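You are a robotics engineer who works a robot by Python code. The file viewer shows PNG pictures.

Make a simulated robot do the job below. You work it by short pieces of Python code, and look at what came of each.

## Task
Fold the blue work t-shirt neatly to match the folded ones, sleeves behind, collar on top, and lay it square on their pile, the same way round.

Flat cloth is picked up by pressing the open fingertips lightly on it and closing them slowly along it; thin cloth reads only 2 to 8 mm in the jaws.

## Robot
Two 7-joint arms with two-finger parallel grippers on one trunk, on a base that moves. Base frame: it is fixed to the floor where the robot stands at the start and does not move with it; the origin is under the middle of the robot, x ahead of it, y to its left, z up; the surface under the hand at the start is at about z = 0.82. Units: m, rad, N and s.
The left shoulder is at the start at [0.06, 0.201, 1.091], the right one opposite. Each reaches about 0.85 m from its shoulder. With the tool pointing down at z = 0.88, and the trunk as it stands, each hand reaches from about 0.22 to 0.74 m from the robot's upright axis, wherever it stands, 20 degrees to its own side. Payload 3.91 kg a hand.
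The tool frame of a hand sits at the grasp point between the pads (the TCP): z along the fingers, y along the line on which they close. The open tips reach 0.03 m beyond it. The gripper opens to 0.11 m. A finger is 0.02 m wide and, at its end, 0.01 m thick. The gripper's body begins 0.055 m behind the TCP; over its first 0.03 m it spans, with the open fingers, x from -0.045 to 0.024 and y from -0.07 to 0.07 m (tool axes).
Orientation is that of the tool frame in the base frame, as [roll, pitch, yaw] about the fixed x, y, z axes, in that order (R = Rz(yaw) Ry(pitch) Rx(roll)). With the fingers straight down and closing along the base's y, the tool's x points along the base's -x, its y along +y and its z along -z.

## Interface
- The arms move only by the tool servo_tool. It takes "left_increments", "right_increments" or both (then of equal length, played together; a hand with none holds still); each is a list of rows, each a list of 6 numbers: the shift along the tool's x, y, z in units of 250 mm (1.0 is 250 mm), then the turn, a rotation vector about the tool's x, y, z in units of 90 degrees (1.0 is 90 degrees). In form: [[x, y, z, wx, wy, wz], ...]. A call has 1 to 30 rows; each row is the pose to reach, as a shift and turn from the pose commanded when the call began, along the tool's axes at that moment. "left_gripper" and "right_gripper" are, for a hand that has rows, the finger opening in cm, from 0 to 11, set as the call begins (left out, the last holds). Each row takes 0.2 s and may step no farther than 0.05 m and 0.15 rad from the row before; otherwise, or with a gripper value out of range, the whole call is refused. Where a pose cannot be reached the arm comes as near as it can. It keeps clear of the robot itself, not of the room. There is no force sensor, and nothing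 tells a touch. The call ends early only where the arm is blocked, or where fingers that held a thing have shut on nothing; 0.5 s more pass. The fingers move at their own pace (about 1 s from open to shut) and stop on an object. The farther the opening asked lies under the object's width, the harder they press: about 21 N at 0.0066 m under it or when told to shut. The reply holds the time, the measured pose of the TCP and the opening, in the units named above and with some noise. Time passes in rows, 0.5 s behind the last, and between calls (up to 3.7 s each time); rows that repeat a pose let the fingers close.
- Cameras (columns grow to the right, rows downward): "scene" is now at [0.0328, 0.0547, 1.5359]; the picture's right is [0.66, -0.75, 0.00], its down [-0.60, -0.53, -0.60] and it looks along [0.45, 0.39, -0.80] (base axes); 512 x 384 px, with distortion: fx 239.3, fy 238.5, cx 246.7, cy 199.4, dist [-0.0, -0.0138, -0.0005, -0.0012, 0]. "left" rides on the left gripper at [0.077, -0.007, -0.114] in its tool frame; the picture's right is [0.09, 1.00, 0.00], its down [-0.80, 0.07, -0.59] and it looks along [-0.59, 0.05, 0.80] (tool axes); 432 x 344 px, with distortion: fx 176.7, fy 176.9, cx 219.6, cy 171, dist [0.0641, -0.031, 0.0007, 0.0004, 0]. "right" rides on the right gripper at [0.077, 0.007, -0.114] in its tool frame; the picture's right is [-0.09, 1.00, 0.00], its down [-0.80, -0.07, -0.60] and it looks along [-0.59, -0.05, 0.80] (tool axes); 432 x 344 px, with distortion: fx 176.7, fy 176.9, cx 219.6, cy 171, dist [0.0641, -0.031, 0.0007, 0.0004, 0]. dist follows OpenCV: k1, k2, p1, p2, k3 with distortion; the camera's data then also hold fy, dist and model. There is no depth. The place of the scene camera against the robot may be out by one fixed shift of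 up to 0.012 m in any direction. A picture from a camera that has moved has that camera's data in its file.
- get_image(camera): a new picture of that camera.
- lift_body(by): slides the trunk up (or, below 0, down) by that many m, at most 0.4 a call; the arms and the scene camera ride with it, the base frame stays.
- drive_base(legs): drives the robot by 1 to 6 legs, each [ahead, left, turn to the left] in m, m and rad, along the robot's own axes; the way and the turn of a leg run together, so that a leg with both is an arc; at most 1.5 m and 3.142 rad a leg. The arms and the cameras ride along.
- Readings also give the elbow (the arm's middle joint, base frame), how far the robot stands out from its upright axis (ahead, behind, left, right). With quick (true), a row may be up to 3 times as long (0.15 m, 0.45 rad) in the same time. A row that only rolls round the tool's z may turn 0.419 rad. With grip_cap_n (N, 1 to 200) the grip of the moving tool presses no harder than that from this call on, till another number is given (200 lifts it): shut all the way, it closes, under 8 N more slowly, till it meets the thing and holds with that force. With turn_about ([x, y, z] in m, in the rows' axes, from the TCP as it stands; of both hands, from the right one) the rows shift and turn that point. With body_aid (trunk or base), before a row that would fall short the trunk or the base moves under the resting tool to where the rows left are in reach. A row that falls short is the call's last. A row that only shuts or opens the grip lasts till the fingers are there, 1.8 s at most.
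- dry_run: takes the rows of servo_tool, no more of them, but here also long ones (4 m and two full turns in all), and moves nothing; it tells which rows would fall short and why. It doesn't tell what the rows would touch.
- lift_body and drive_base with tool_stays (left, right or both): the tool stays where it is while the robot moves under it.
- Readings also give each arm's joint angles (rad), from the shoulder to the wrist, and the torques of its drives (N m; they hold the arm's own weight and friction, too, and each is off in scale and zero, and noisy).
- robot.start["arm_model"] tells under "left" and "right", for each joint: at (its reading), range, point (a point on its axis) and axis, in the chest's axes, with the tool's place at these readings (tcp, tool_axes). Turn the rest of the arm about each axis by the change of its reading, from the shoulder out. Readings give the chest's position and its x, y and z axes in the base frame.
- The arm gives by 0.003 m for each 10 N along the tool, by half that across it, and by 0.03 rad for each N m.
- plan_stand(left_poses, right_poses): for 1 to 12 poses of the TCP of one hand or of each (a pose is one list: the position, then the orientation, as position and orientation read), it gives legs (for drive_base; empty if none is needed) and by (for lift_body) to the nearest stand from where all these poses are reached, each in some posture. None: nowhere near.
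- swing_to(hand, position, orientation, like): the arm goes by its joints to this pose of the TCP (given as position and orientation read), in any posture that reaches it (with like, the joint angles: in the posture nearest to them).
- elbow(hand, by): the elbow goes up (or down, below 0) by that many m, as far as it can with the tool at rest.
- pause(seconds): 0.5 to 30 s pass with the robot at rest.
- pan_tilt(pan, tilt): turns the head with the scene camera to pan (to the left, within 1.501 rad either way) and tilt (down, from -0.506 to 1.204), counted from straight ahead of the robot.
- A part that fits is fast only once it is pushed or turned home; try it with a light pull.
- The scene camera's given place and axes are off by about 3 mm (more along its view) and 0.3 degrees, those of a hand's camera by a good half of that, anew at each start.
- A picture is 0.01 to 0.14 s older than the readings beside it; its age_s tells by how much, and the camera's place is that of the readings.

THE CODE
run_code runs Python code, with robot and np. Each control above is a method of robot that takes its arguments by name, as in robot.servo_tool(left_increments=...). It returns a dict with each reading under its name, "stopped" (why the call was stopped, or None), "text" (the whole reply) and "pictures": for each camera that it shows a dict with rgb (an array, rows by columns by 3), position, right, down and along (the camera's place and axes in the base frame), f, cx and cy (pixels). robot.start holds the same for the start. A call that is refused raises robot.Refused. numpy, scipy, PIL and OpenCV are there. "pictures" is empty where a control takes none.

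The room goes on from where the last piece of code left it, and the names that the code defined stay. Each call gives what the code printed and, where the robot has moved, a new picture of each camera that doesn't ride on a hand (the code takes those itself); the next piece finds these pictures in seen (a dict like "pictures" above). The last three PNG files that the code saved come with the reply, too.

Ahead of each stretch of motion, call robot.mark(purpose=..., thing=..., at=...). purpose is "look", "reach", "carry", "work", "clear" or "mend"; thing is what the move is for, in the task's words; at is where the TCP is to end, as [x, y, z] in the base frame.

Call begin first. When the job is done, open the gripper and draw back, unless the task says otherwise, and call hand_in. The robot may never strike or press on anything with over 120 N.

Request:
begin()

```text
The code runs in /workdir/runs/start0.
time_s: 0.0
left_position: [0.2717, 0.3538, 1.1607]
left_orientation: [-3.14, -0.002, -3.142]
left_width: 0.11
left_joint angles: [0.164, -0.288, -0.044, 1.901, -0.358, 1.461, -0.178]
left_joint torques: [-0.61, -2.6, 1.94, -6.29, 0.03, 0.02, 0.03]
left_elbow: [-0.034, 0.298, 1.401]
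right_position: [0.373, 0.0563, 1.1331]
right_orientation: [-3.14, -0.002, 3.142]
right_width: 0.11
right_joint angles: [-0.876, 0.545, -0.099, 1.51, -0.199, 1.344, 0.853]
right_joint torques: [-3.75, -10.02, 1.42, -5.94, 0.02, 0.0, -0.03]
right_elbow: [0.172, -0.174, 1.409]
trunk travel left (down, up): [-0.535, 0.055]
robot x, y, heading: [-0.0026, -0.0009, -0.007]
stands out: [0.43, 0.29, 0.42, 0.3]
chest position: [0.001, 0.001, 1.0909]
chest axes: [[1.0, 0.0, -0.001], [0.0, 1.0, -0.0009], [0.001, 0.0009, 1.0]]
head pan, tilt: [0.716, 0.927]
at 0 s; pictures: scene
```

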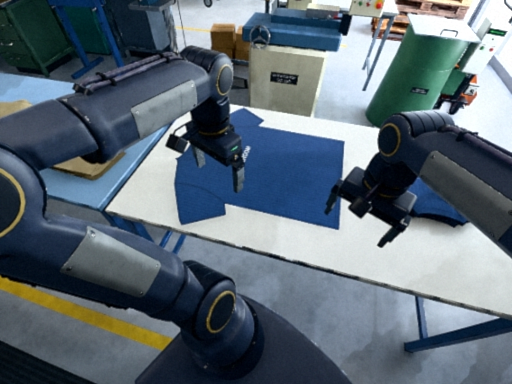

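```python
from PIL import Image
import json
print(robot.start.keys())
for k,v in robot.start.items():
    if k not in('pictures',): print(k, v if k!='text' else '')
P={}
for c in ['scene','left','right']:
    r=robot.get_image(camera=c)
    p=r['pictures'][c]; P[c]=p
    print(c,{k:v for k,v in p.items() if k!='rgb'})
    im=Image.fromarray(p['rgb']); im.resize((im.width*2,im.height*2),Image.LANCZOS).save(f'{c}0.png')
```

```text
dict_keys(['stopped', 'text', 'time_s', 'left_position', 'left_orientation', 'left_width', 'left_joint angles', 'left_joint torques', 'left_elbow', 'right_position', 'right_orientation', 'right_width', 'right_joint angles', 'right_joint torques', 'right_elbow', 'trunk travel left (down, up)', 'robot x, y, heading', 'stands out', 'chest position', 'chest axes', 'head pan, tilt', 'pictures', 'arm_model'])
stopped None
text 
time_s 0.0
left_position [0.2717, 0.3538, 1.1607]
left_orientation [-3.14, -0.002, -3.142]
left_width 0.11
left_joint angles [0.164, -0.288, -0.044, 1.901, -0.358, 1.461, -0.178]
left_joint torques [-0.61, -2.6, 1.94, -6.29, 0.03, 0.02, 0.03]
left_elbow [-0.034, 0.298, 1.401]
right_position [0.373, 0.0563, 1.1331]
right_orientation [-3.14, -0.002, 3.142]
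right_width 0.11
right_joint angles [-0.876, 0.545, -0.099, 1.51, -0.199, 1.344, 0.853]
right_joint torques [-3.75, -10.02, 1.42, -5.94, 0.02, 0.0, -0.03]
right_elbow [0.172, -0.174, 1.409]
trunk travel left (down, up) [-0.535, 0.055]
robot x, y, heading [-0.0026, -0.0009, -0.007]
stands out [0.43, 0.29, 0.42, 0.3]
chest position [0.001, 0.001, 1.0909]
chest axes [[1.0, 0.0, -0.001], [0.0, 1.0, -0.0009], [0.001, 0.0009, 1.0]]
head pan, tilt [0.716, 0.927]
arm_model {'left': {'at': [0.16319, -0.28728, -0.04346, 1.90136, -0.35692, 1.46084, -0.1775], 'range': [[-2.25147, 2.25147], [-1.46608, 2.05949], [-2.56563, 2.56563], [0.03491, 2.6529], [-2.86234, 2.86234], [-2.00713, 2.00713], [-3.00197, 3.00197]], 'point': [[0.0591, 0.1454, -0.1508], [0.059, 0.2004, 0.0005], [0.0305, 0.2293, 0.0934], [-0.0358, 0.2967, 0.3103], [0.0619, 0.3142, 0.2994], [0.2694, 0.3515, 0.2762], [0.2694, 0.3515, 0.2062]], 'axis': [[-0.0009, 0.3421, 0.9397], [-0.1622, 0.9272, -0.3377], [0.2804, -0.2848, -0.9167], [-0.2032, 0.9157, -0.3466], [-0.9784, -0.1757, 0.1094], [-0.1767, 0.9843, 0.0008], [-0.0003, -0.0008, 1.0]], 'slides': [False, False, False, False, False, False, False], 'tcp': [0.2695, 0.3517, 0.0712], 'tool_axes': [[-1.0, -0.0001, -0.0003], [-0.0001, 1.0, 0.0008], [0.0003, 0.0008, -1.0]]}, 'right': {'at': [-0.8765, 0.54524, -0.10018, 1.50988, -0.19844, 1.34425, 0.85382], 'range': [[-2.25147, 2.25147], [-1.46608, 2.05949], [-2.56563, 2.56563], [0.03491, 2.6529], [-2.86234, 2.86234], [-2.00713, 2.00713], [-3.00197, 3.00197]], 'point': [[0.0591, -0.1471, -0.151], [0.059, -0.2024, 0.0001], [0.0925, -0.1942, 0.0954], [0.1708, -0.1752, 0.3179], [0.2347, -0.1019, 0.2956], [0.3706, 0.054, 0.2482], [0.3707, 0.0541, 0.1782]], 'axis': [[0.0009, 0.3438, -0.9391], [-0.7688, 0.6008, 0.2192], [0.3309, 0.0804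, 0.9403], [-0.7102, 0.6773, 0.192], [0.6404, 0.7348, -0.2234], [-0.7539, 0.657, -0.0002], [0.001, 0.0009, -1.0]], 'slides': [False, False, False, False, False, False, False], 'tcp': [0.3708, 0.0542, 0.0432], 'tool_axes': [[-1.0, -0.0001, -0.001], [-0.0001, 1.0, 0.0009], [0.001, 0.0009, -1.0]]}}
scene {'position': array([0.0328, 0.0547, 1.5359]), 'right': array([ 6.563e-01, -7.545e-01,  1.000e-04]), 'down': array([-0.6039, -0.5253, -0.5995]), 'along': array([ 0.4524,  0.3934, -0.8004]), 'f': 239.3, 'cx': 246.7, 'cy': 199.4, 'fy': 238.5, 'dist': array([-0.    , -0.0138, -0.0005, -0.0012,  0.    ]), 'model': 'radial', 'age_s': 0.087}
left {'position': array([0.1952, 0.3479, 1.276 ]), 'right': array([-8.770e-02,  9.961e-01, -7.000e-04]), 'down': array([0.8022, 0.071 , 0.5929]), 'along': array([ 0.5907,  0.0513, -0.8053]), 'f': 176.7, 'cx': 219.6, 'cy': 171.0, 'fy': 176.9, 'dist': array([ 0.0641, -0.031 ,  0.0007,  0.0004,  0.    ]), 'model': 'radial', 'age_s': 0.1}
right {'position': array([0.2958, 0.0629, 1.2477]), 'right': array([ 0.0882,  0.9961, -0.0012]), 'down': array([ 0.8018, -0.0702,  0.5935]), 'along': array([ 0.591 , -0.0533, -0.8049]), 'f': 176.7, 'cx': 219.6, 'cy': 171.0, 'fy': 176.9, 'dist': array([ 0.0641, -0.031 ,  0.0007,  0.0004,  0.    ]), 'model': 'radial', 'age_s': 0.105}
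at 0 s; pictures: scene0.png, left0.png, right0.png
```

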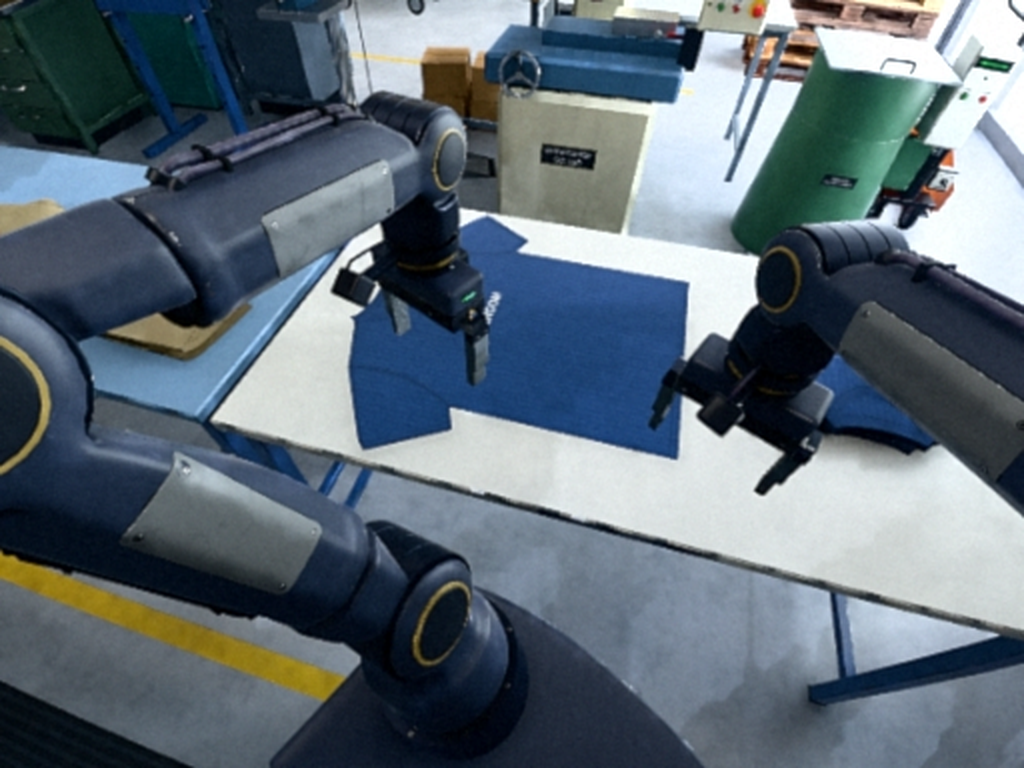

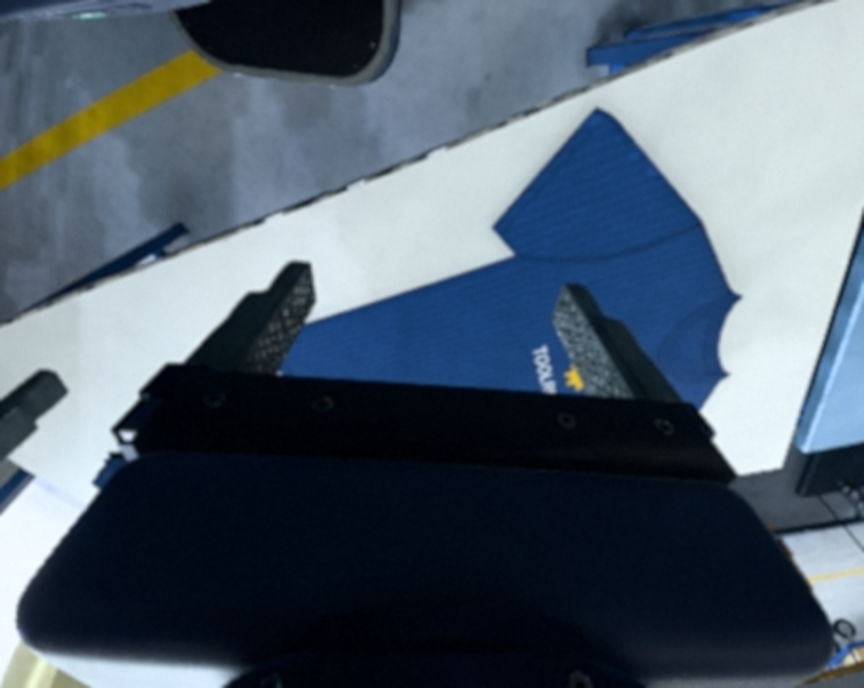

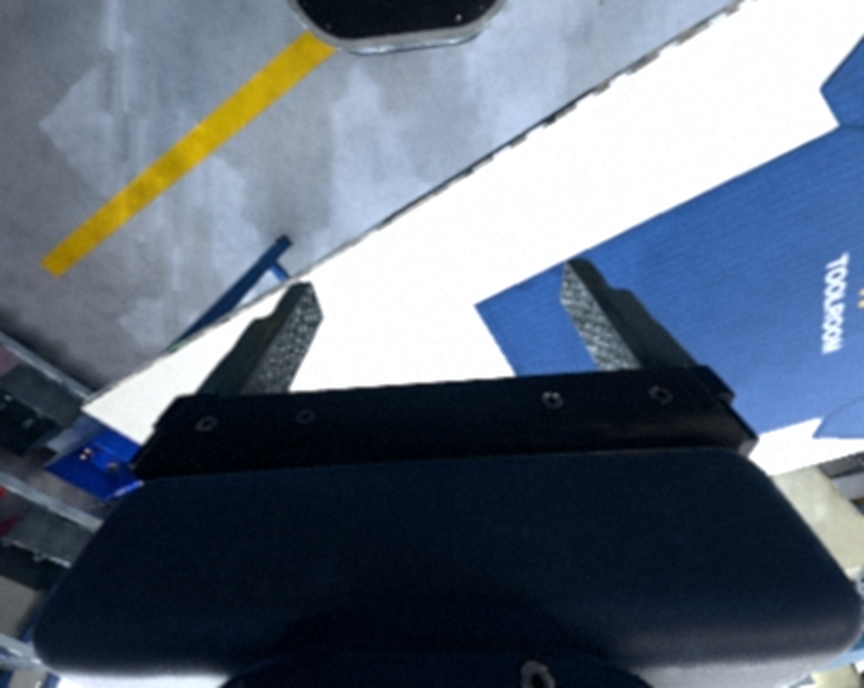

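```python
import cv2
from scipy.spatial.transform import Rotation as Rot
def camK(p): return np.array([[p['f'],0,p['cx']],[0,p['fy'],p['cy']],[0,0,1.]])
def camR(p): return np.array([p['right'],p['down'],p['along']],float)
def proj(p,X):
    X=np.asarray(X,float).reshape(-1,3)
    c=(X-p['position'])@camR(p).T
    z=c[:,2]; x=c[:,0]/z; y=c[:,1]/z
    k1,k2,p1,p2,k3=p['dist']; r2=x*x+y*y
    d=1+k1*r2+k2*r2**2+k3*r2**3
    xd=x*d+2*p1*x*y+p2*(r2+2*x*x); yd=y*d+p1*(r2+2*y*y)+2*p2*x*y
    uv=np.c_[p['f']*xd+p['cx'],p['fy']*yd+p['cy']]
    uv[(z<=0.01)|(r2>2.6)]=-1000
    return uv
def ray(p,uv):
    uv=np.asarray(uv,float).reshape(-1,1,2)
    n=cv2.undistortPointsIter(uv,camK(p),np.asarray(p['dist'],float),None,None,(3,50,1e-9)).reshape(-1,2)
    d=np.c_[n,np.ones(len(n))]@camR(p)
    return d/np.linalg.norm(d,axis=1)[:,None]
def unproj(p,uv,z=0.82):
    d=ray(p,uv); t=(z-p['position'][2])/d[:,2]
    return p['position']+d*t[:,None]
def tri(ps,uvs):
    A=np.zeros((3,3));b=np.zeros(3)
    for p,uv in zip(ps,uvs):
        d=ray(p,uv)[0];M=np.eye(3)-np.outer(d,d);A+=M;b+=M@p['position']
    X=np.linalg.solve(A,b)
    return X,[np.round(proj(p,X)[0]-uv,1) for p,uv in zip(ps,uvs)]
def top(p,fn,xr=(0,1.3),yr=(-0.7,1.1),z=0.82,res=0.0015,grid=0.1):
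    xs=np.arange(xr[1],xr[0],-res); ys=np.arange(yr[1],yr[0],-res)
    X,Y=np.meshgrid(xs,ys,indexing='ij')
    uv=proj(p,np.c_[X.ravel(),Y.ravel(),np.full(X.size,z)]).astype(np.float32)
    im=cv2.remap(p['rgb'],uv[:,0].reshape(X.shape),uv[:,1].reshape(X.shape),cv2.INTER_CUBIC).copy()
    if grid:
        for x in np.arange(np.ceil(xr[0]/grid)*grid,xr[1],grid):
            r=int((xr[1]-x)/res); cv2.line(im,(0,r),(im.shape[1],r),(255,120,0),1); cv2.putText(im,f'{x:.2f}',(2,r-2),0,0.4,(255,0,0),1)
        for y in np.arange(np.ceil(yr[0]/grid)*grid,yr[1],grid):
            c=int((yr[1]-y)/res); cv2.line(im,(c,0),(c,im.shape[0]),(255,120,0),1); cv2.putText(im,f'{y:.2f}',(c+2,12),0,0.4,(255,0,0),1)
    if fn: Image.fromarray(im).save(fn)
    return im
top(P['scene'],'t0.png');top(P['left'],'t1.png');top(P['right'],'t2.png')
print(tri([P['scene'],P['right']],[(677/2,458/2),(475/2,304/2)]))
print(tri([P['scene'],P['left'],P['right']],[(450/2,430/2),(494/2,228/2),(821/2,90/2)]))
print(tri([P['scene'],P['left']],[(363/2,449/2),(598/2,107/2)]))
```

```text
(array([0.54763389, 0.08784992, 0.82115955]), [array([-0.5, -0.5]), array([-0.7, -0.1])])
(array([0.34033178, 0.42924426, 0.8149633 ]), [array([-0.7, -1.9]), array([-0.9, -1.4]), array([-2.5,  0.2])])
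(array([0.21113265, 0.52438387, 0.79368923]), [array([-1.,  0.]), array([-1.5,  1.2])])
at 0 s; pictures: t0.png, t1.png, t2.png
```

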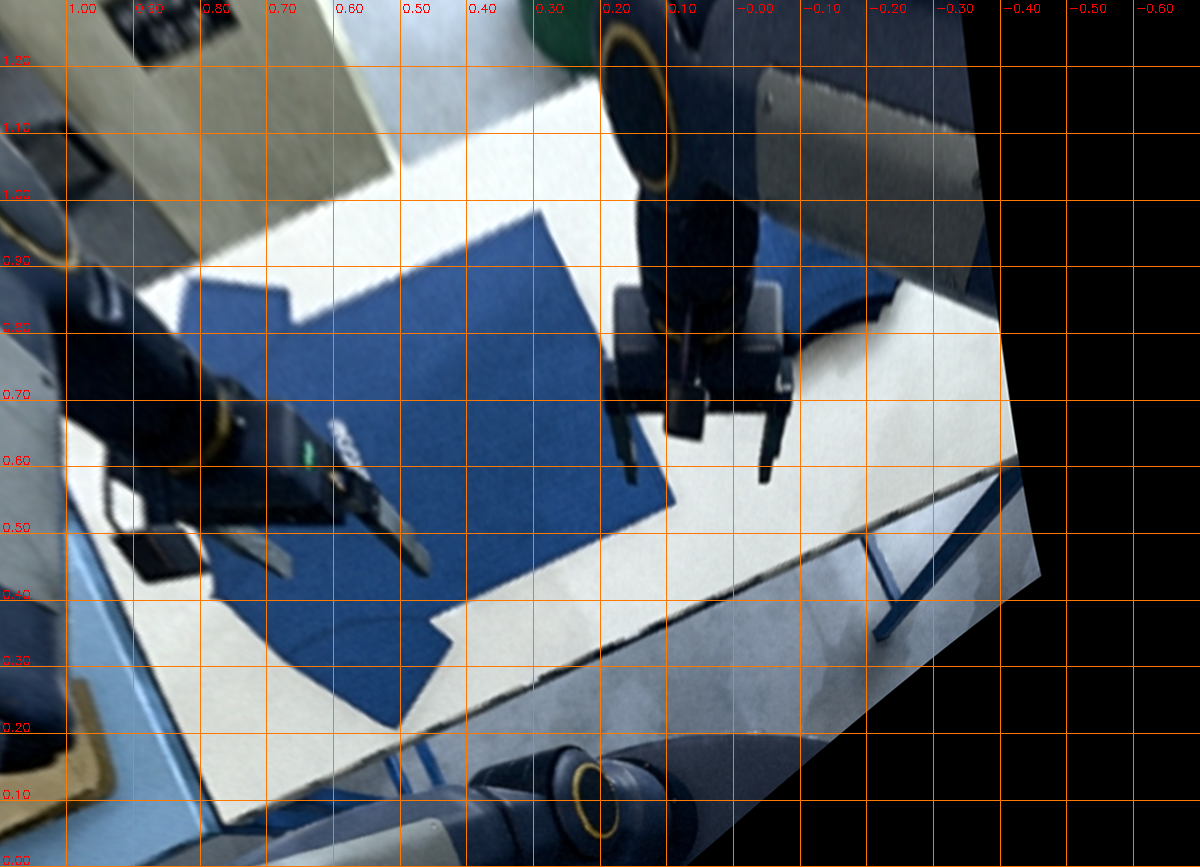

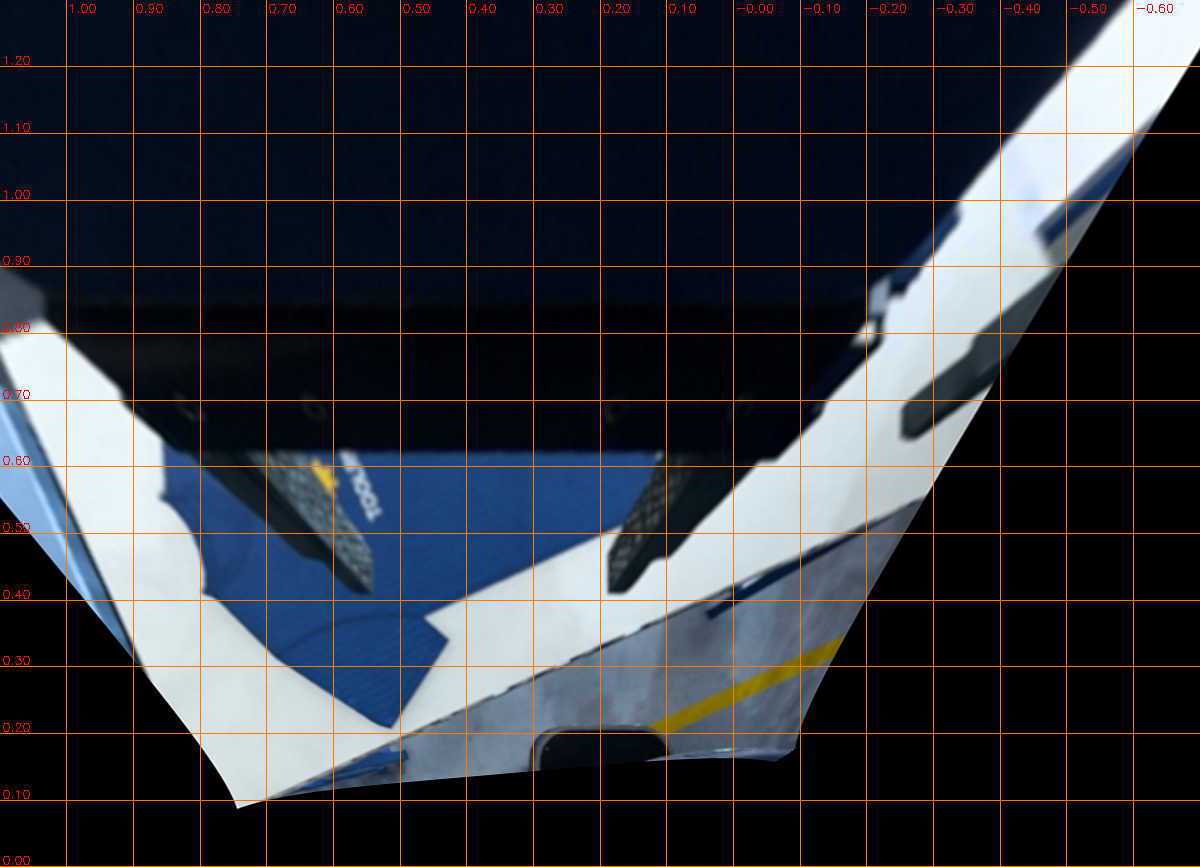

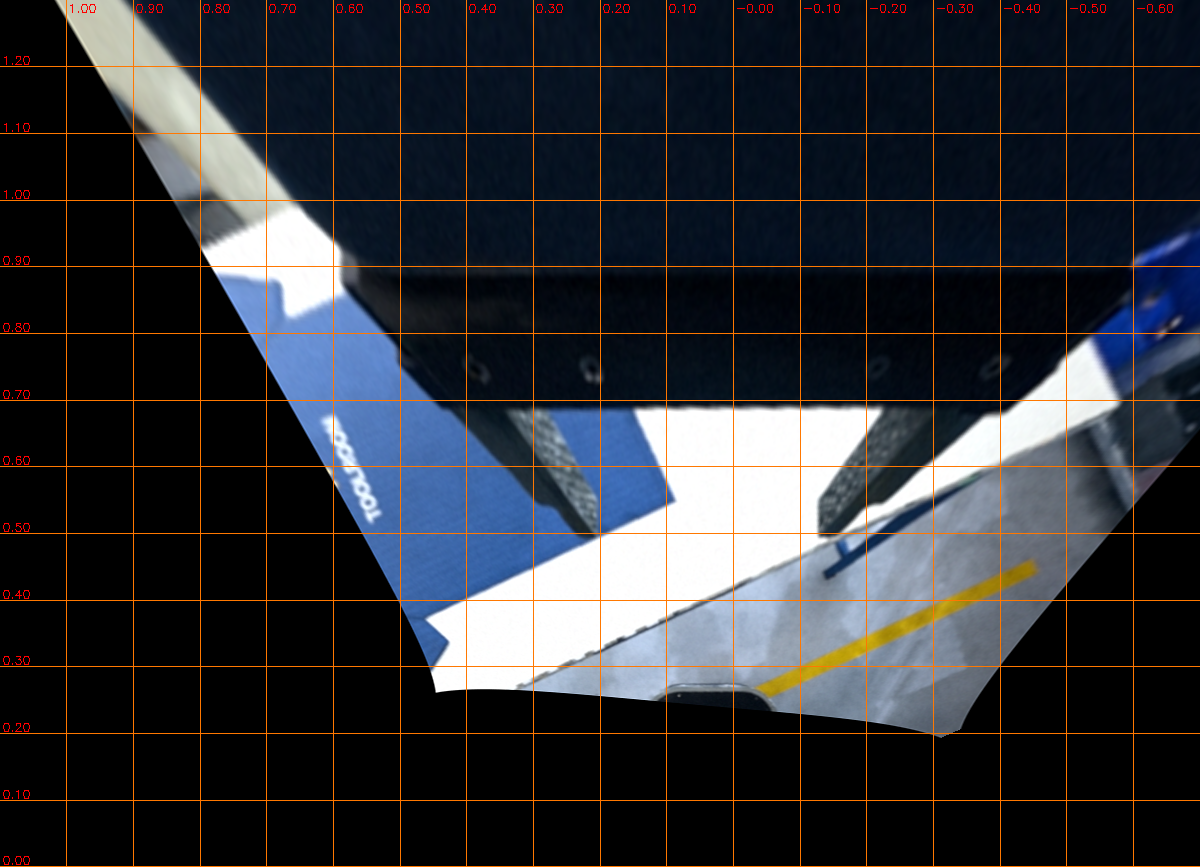

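```python
def avg(cam,n=6):
    ps=[robot.get_image(camera=cam)['pictures'][cam] for _ in range(n)]
    p=dict(ps[-1]); p['rgb']=np.clip(np.mean([q['rgb'].astype(float) for q in ps],0)+.5,0,255).astype(np.uint8)
    for k in ('position','right','down','along'): p[k]=np.mean([q[k] for q in ps],0)
    return p
def crop(p,box,fn,s=6,gamma=1.0):
    a=(255*(p['rgb']/255.)**gamma).astype(np.uint8)
    im=Image.fromarray(a).crop(box); im.resize((im.width*s,im.height*s),Image.BICUBIC).save(fn)
P0={c:avg(c) for c in ['scene','left','right']}
crop(P0['left'],(230,40,400,230),'a.png',6,0.7)
crop(P0['scene'],(380,150,512,260),'b.png',8,0.7)
crop(P0['scene'],(150,90,360,250),'c.png',5,0.7)
```

```text
at 0 s; pictures: a.png, b.png, c.png
```

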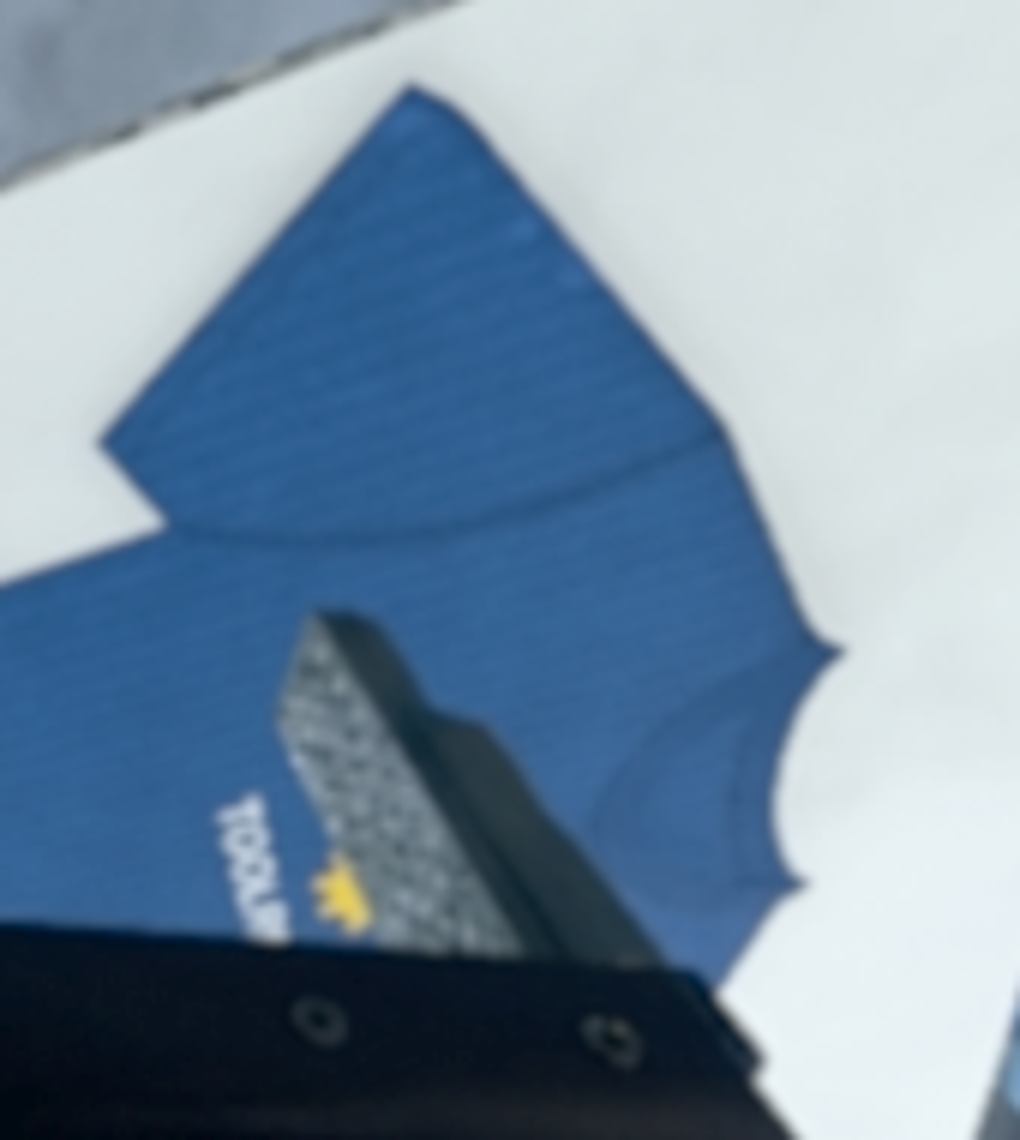

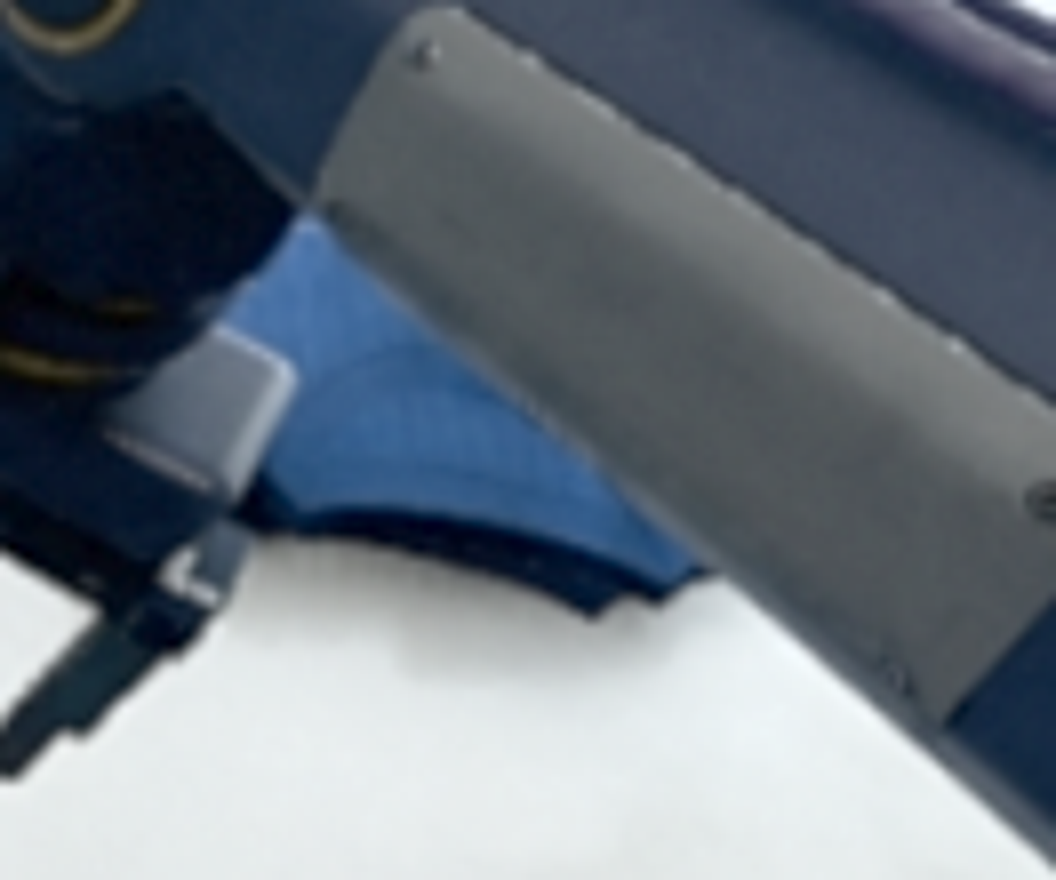

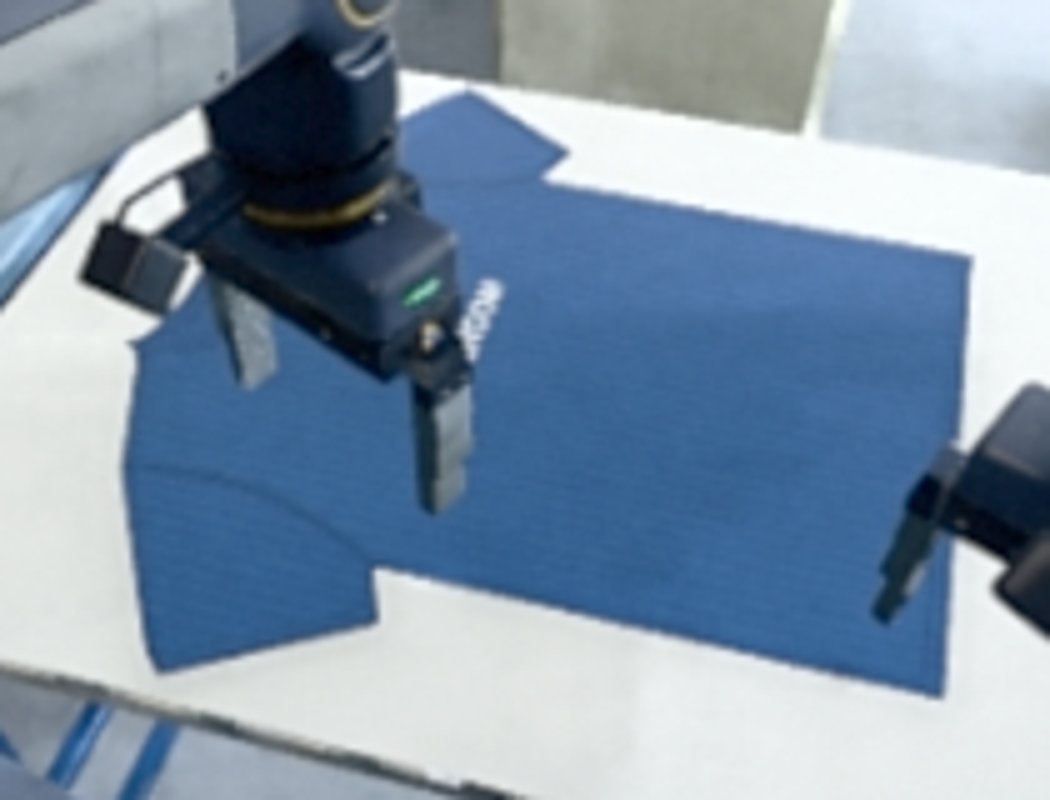

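```python
from scipy.spatial.transform import Slerp
ST={'r':robot.start}
CMD={}
def meas(h,r=None):
    r=r or ST['r']
    return np.array(r[h+'_position'],float),Rot.from_euler('xyz',r[h+'_orientation'])
def sync(hs=('left','right')):
    for h in hs: CMD[h]=meas(h)
sync()
def inc(h,pos,R):
    p0,R0=CMD[h]
    return list(R0.inv().apply(np.asarray(pos)-p0)/0.25)+list((R0.inv()*R).as_rotvec()/(np.pi/2))
def show(r):
    for k in ['stopped','time_s','left_position','left_orientation','left_width','right_position','right_orientation','right_width','left_elbow','right_elbow','robot x, y, heading','chest position','stands out']:
        if k in r: print(k,r[k],end='; ')
    print()
def play(paths,grip={},**kw):
    # paths: hand -> list of (pos,Rot)
    a={}
    for h,ps in paths.items():
        a[h+'_increments']=[[float(x) for x in inc(h,p,R)] for p,R in ps]
        if h in grip: a[h+'_gripper']=grip[h]
    r=robot.servo_tool(**a,**kw); ST['r']=r
    for h,ps in paths.items(): CMD[h]=(np.array(ps[-1][0],float),ps[-1][1])
    if r['stopped']: print('STOPPED',r['text'])
    return r
def ease(n,a=0.25):
    t=np.linspace(0,1,2001); v=np.minimum(1,np.minimum(t,1-t)/a+0.15); s=np.cumsum(v); s=(s-s[0])/(s[-1]-s[0])
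    return np.interp(np.arange(1,n+1)/n,t,s)
def line(a,b,n,e=True):
    s=ease(n) if e else np.arange(1,n+1)/n
    sl=Slerp([0,1],Rot.concatenate([a[1],b[1]]))
    return [(np.asarray(a[0])*(1-t)+np.asarray(b[0])*t,sl(min(1,t))) for t in s]
RD=Rot.from_matrix(np.diag([-1.,1,-1]))
robot.mark(purpose='look',thing='pile of folded t-shirts',at=[0.28,-0.33,1.13])
r=play({'right':line(CMD['right'],(np.array([0.28,-0.33,1.13]),RD),12)})
show(r)
r=robot.pan_tilt(pan=0.15,tilt=0.80); ST['r']=r
print(r['text'])
S1=avg('scene')
crop(S1,(0,0,512,384),'a.png',2)
top(S1,'t0.png')
```

```text
stopped None; time_s 2.9; left_position [0.2711, 0.3524, 1.161]; left_orientation [-3.14, -0.002, -3.142]; left_width 0.11; right_position [0.2785, -0.3314, 1.1296]; right_orientation [-3.142, -0.002, -3.14]; right_width 0.11; left_elbow [-0.034, 0.298, 1.401]; right_elbow [-0.03, -0.357, 1.378]; robot x, y, heading [-0.0026, -0.0009, -0.007]; chest position [0.0003, -0.0001, 1.0911]; stands out [0.32, 0.29, 0.42, 0.42]; 
time_s: 4.2
left_position: [0.2712, 0.3524, 1.161]
left_orientation: [-3.14, -0.002, -3.142]
left_width: 0.11
left_joint angles: [0.164, -0.286, -0.044, 1.902, -0.356, 1.461, -0.178]
left_joint torques: [-0.6, -2.63, 1.95, -6.35, 0.02, 0.04, 0.03]
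left_elbow: [-0.034, 0.298, 1.401]
right_position: [0.2792, -0.3312, 1.1292]
right_orientation: [-3.14, -0.002, 3.142]
right_width: 0.11
right_joint angles: [-0.49, -0.302, -0.504, 2.0, -0.501, 1.433, 0.084]
right_joint torques: [-1.24, 0.93, 3.01, -5.64, 0.01, 0.02, -0.01]
right_elbow: [-0.029, -0.357, 1.378]
trunk travel left (down, up): [-0.535, 0.055]
robot x, y, heading: [-0.0026, -0.0009, -0.007]
stands out: [0.32, 0.29, 0.42, 0.42]
chest position: [0.0005, -0.0001, 1.0911]
chest axes: [[1.0, 0.0, -0.0004], [0.0, 1.0, 0.0001], [0.0004, -0.0001, 1.0]]
head pan, tilt: [0.152, 0.801]
at 4 s; pictures: scene, a.png, t0.png
```

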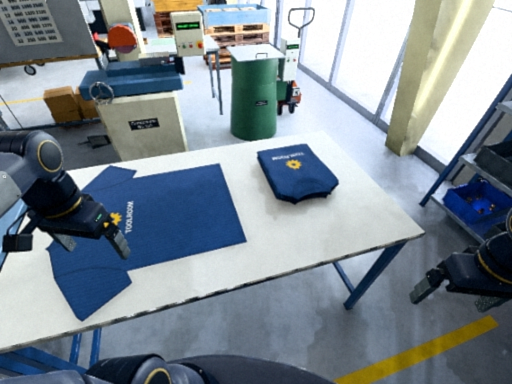

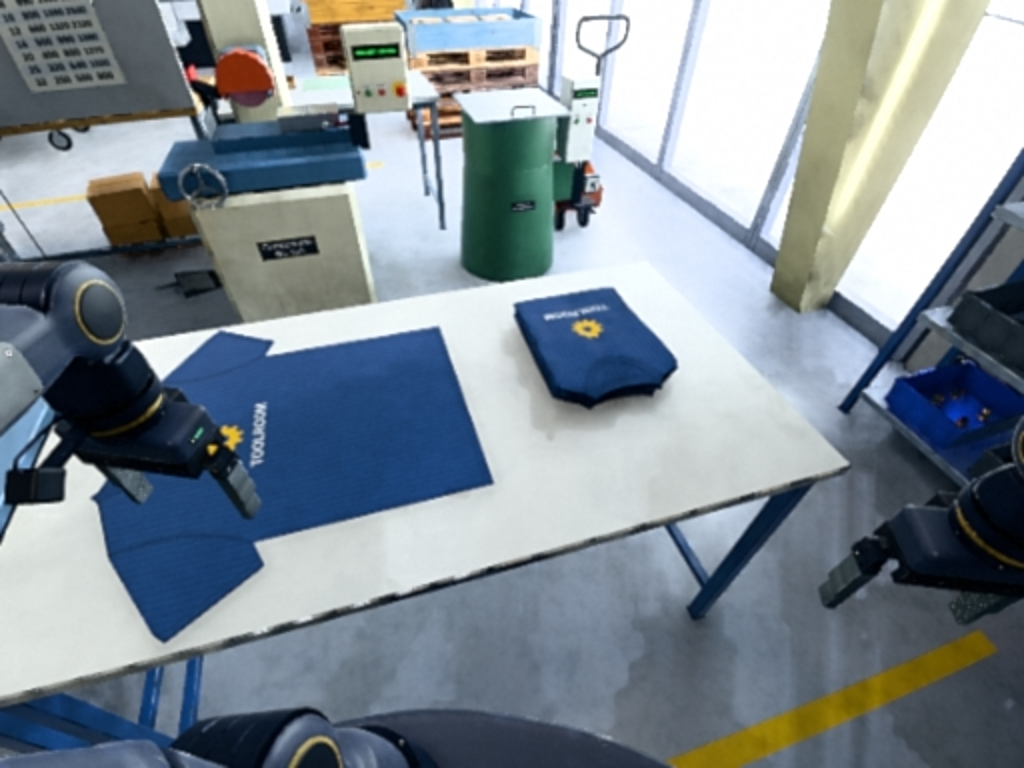

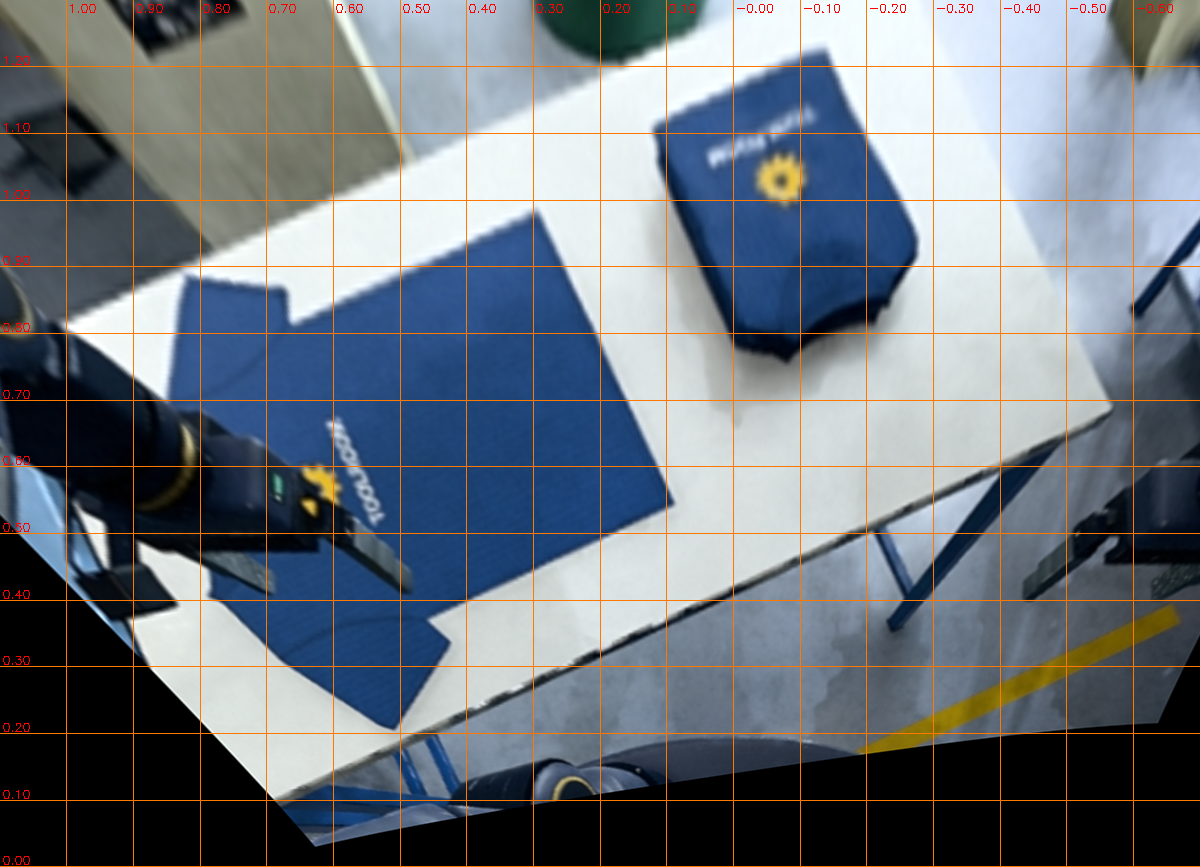

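```python
E=unproj(S1,np.array([(850,466),(0,705),(400,596)])/2-0.25)
print(E)
d=E[1]-E[0]; TH=np.arctan2(-d[0],d[1]); print(np.degrees(TH))
TH=np.radians(24.7)
U=np.array([np.cos(TH),np.sin(TH),0]);V=np.array([-np.sin(TH),np.cos(TH),0]);Z=np.array([0,0,1.])
RT=Rot.from_euler('z',TH)
def W(u,v,z): return u*U+v*V+z*Z
def T(X): return RT.inv().apply(X)
def topT(p,fn,ur=(0.3,1.25),vr=(-0.85,0.75),z=0.82,res=0.00125,grid=0.1,gamma=0.75):
    us=np.arange(ur[1],ur[0],-res); vs=np.arange(vr[1],vr[0],-res)
    A,B=np.meshgrid(us,vs,indexing='ij')
    X=A.reshape(-1,1)*U+B.reshape(-1,1)*V+z*Z
    uv=proj(p,X).astype(np.float32)
    rgb=(255*(p['rgb']/255.)**gamma).astype(np.uint8)
    im=cv2.remap(rgb,uv[:,0].reshape(A.shape),uv[:,1].reshape(A.shape),cv2.INTER_CUBIC).copy()
    if grid:
        ov=im.copy()
        for x in np.arange(np.ceil(ur[0]/grid)*grid,ur[1],grid):
            r=int(round((ur[1]-x)/res)); cv2.line(ov,(0,r),(im.shape[1],r),(255,120,0),1)
        for y in np.arange(np.ceil(vr[0]/grid)*grid,vr[1],grid):
            c=int(round((vr[1]-y)/res)); cv2.line(ov,(c,0),(c,im.shape[0]),(255,120,0),1)
        im=cv2.addWeighted(im,0.55,ov,0.45,0)
        for x in np.arange(np.ceil(ur[0]/grid)*grid,ur[1],grid):
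            r=int(round((ur[1]-x)/res)); cv2.putText(im,f'{x:.2f}',(2,r-2),0,0.4,(255,0,0),1)
        for y in np.arange(np.ceil(vr[0]/grid)*grid,vr[1],grid):
            c=int(round((vr[1]-y)/res)); cv2.putText(im,f'{y:.2f}',(c+2,12),0,0.4,(255,0,0),1)
    if fn: Image.fromarray(im).save(fn)
    return im
topT(S1,'t0.png')
topT(S1,'t1.png',ur=(0.6,1.15),vr=(-0.75,-0.2),z=0.86,res=0.0006,grid=0.05,gamma=0.55)
crop(S1,(245,130,350,215),'a.png',10,0.5)
```

```text
[[ 0.68187312 -0.56633439  0.82      ]
 [ 0.09301842  0.68196193  0.82      ]
 [ 0.32222103  0.19690185  0.82      ]]
25.254503086881584
at 4 s; pictures: t0.png, t1.png, a.png
```

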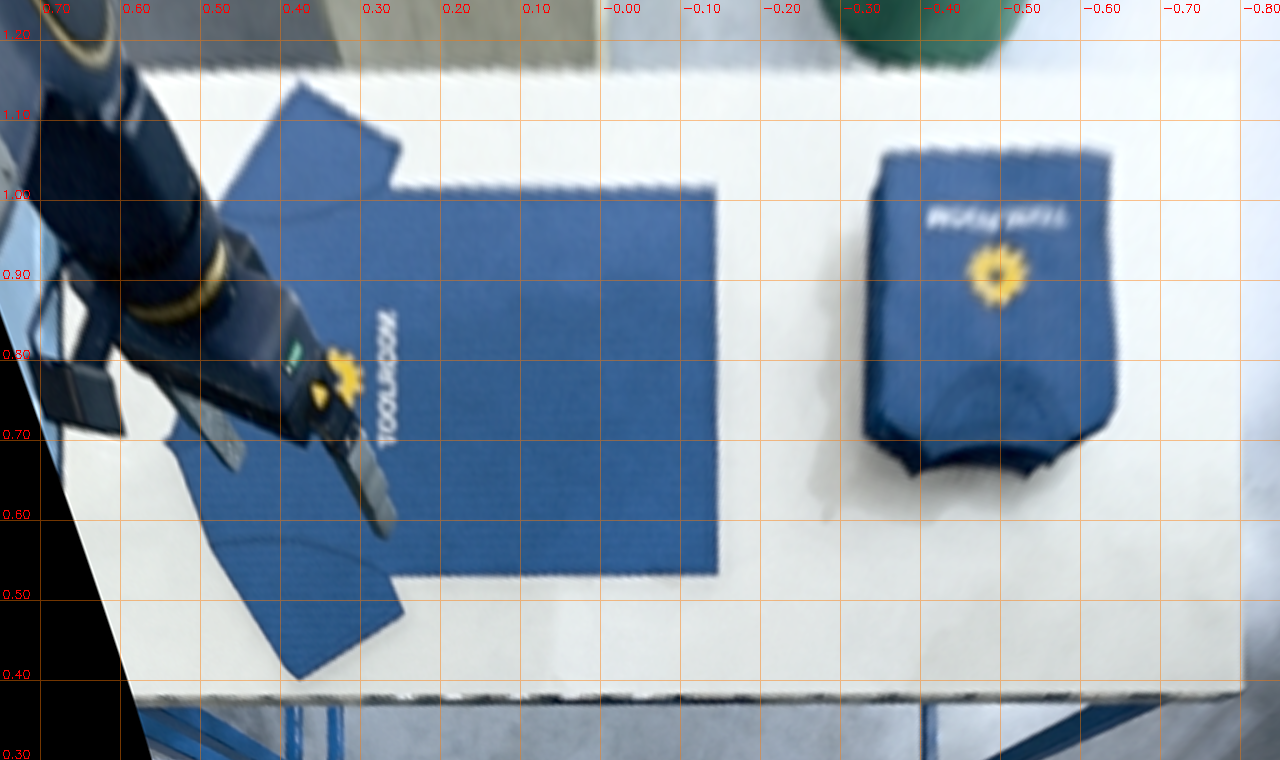

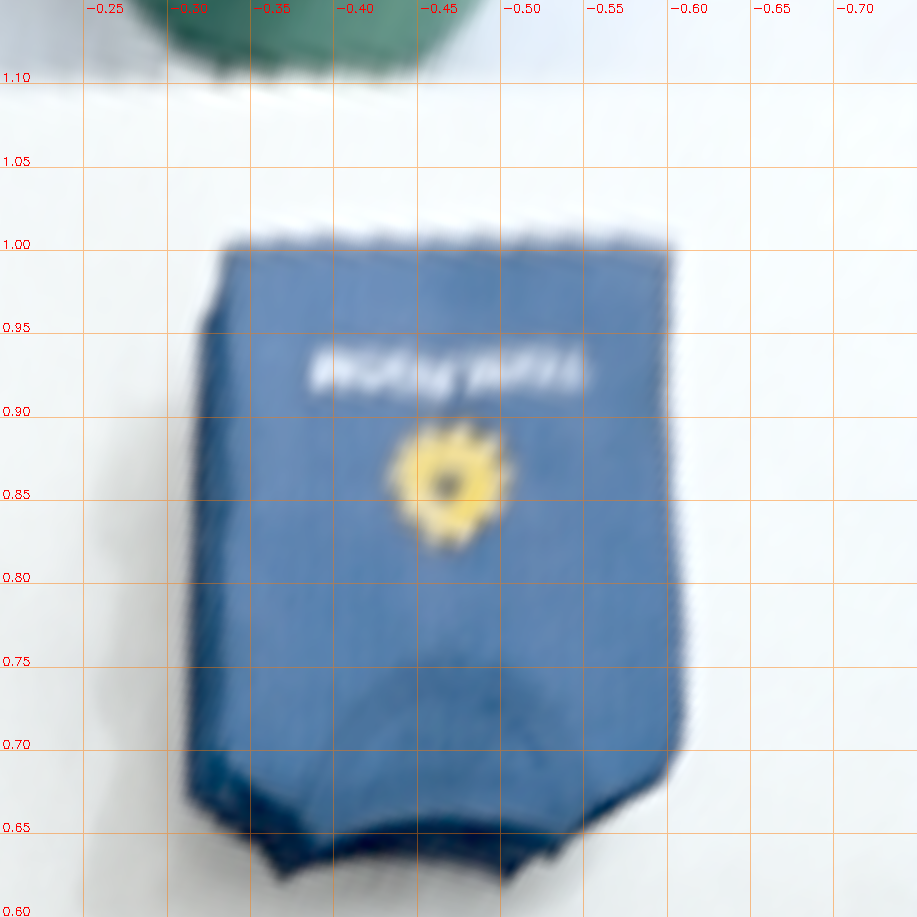

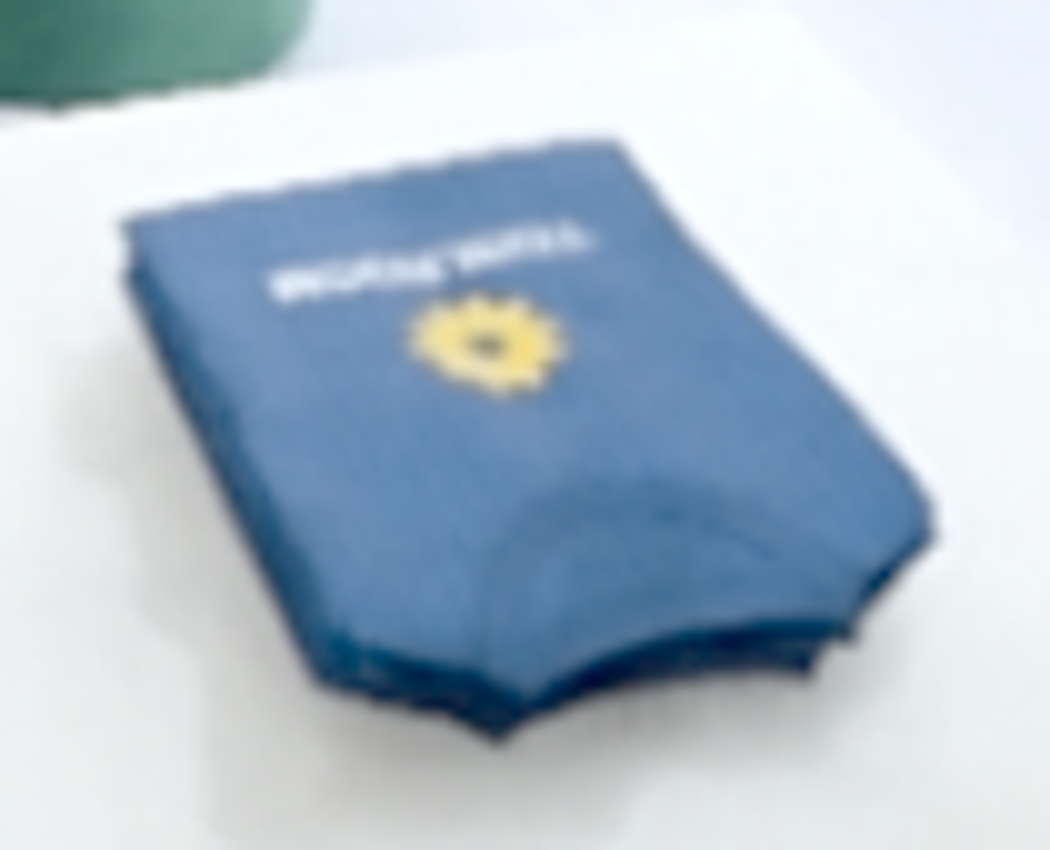

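```python
def leg_to(u,v,dth=0.0):
    x,y,h=ST['r']['robot x, y, heading']
    X=W(u,v,0); th=TH+dth-h
    D=np.array([[np.cos(h),np.sin(h)],[-np.sin(h),np.cos(h)]])@(X[:2]-[x,y])
    if abs(th)<1e-4: a=D
    else:
        M=np.array([[np.sin(th),-(1-np.cos(th))],[1-np.cos(th),np.sin(th)]])/th; a=np.linalg.solve(M,D)
    return [float(a[0]),float(a[1]),float(th)]
L=leg_to(0.11,0.178); print(L)
robot.mark(purpose='reach',thing='blue work t-shirt',at=list(W(0.38,0.53,1.16)))
r=robot.drive_base(legs=[L]); ST['r']=r; print(r['text']); sync()
r=robot.pan_tilt(pan=0.0,tilt=0.92); ST['r']=r; sync()
x,y,h=r['robot x, y, heading']; print(T([x,y,0]),h-TH)
S2=avg('scene'); L2=avg('left'); R2=avg('right')
topT(S2,'t0.png'); topT(L2,'t1.png'); topT(R2,'t2.png')
```

```text
[0.07199757533898228, 0.19957452544832474, 0.4380963252425994]
time_s: 6.3
left_position: [0.1238, 0.6422, 1.1608]
left_orientation: [-3.14, -0.002, -2.703]
left_width: 0.11
left_joint angles: [0.164, -0.286, -0.044, 1.901, -0.356, 1.461, -0.178]
left_joint torques: [-0.52, -2.41, 1.92, -6.38, 0.04, 0.06, 0.03]
left_elbow: [-0.13, 0.463, 1.401]
right_position: [0.4208, 0.0264, 1.1293]
right_orientation: [-3.14, -0.002, -2.704]
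right_width: 0.11
right_joint angles: [-0.49, -0.302, -0.503, 2.0, -0.501, 1.433, 0.084]
right_joint torques: [-1.48, 1.05, 3.11, -5.51, -0.04, -0.03, -0.01]
right_elbow: [0.153, -0.128, 1.378]
trunk travel left (down, up): [-0.535, 0.055]
robot x, y, heading: [0.0225, 0.2086, 0.437]
stands out: [0.32, 0.29, 0.42, 0.42]
chest position: [0.028, 0.208, 1.0911]
chest axes: [[0.9057, 0.4238, -0.0005], [-0.4238, 0.9057, -0.0002], [0.0004, 0.0003, 1.0]]
head pan, tilt: [0.152, 0.801]
[0.10774114 0.18016186 0.        ] 0.005903674757400612
at 7 s; pictures: scene, t0.png, t1.png, t2.png
```

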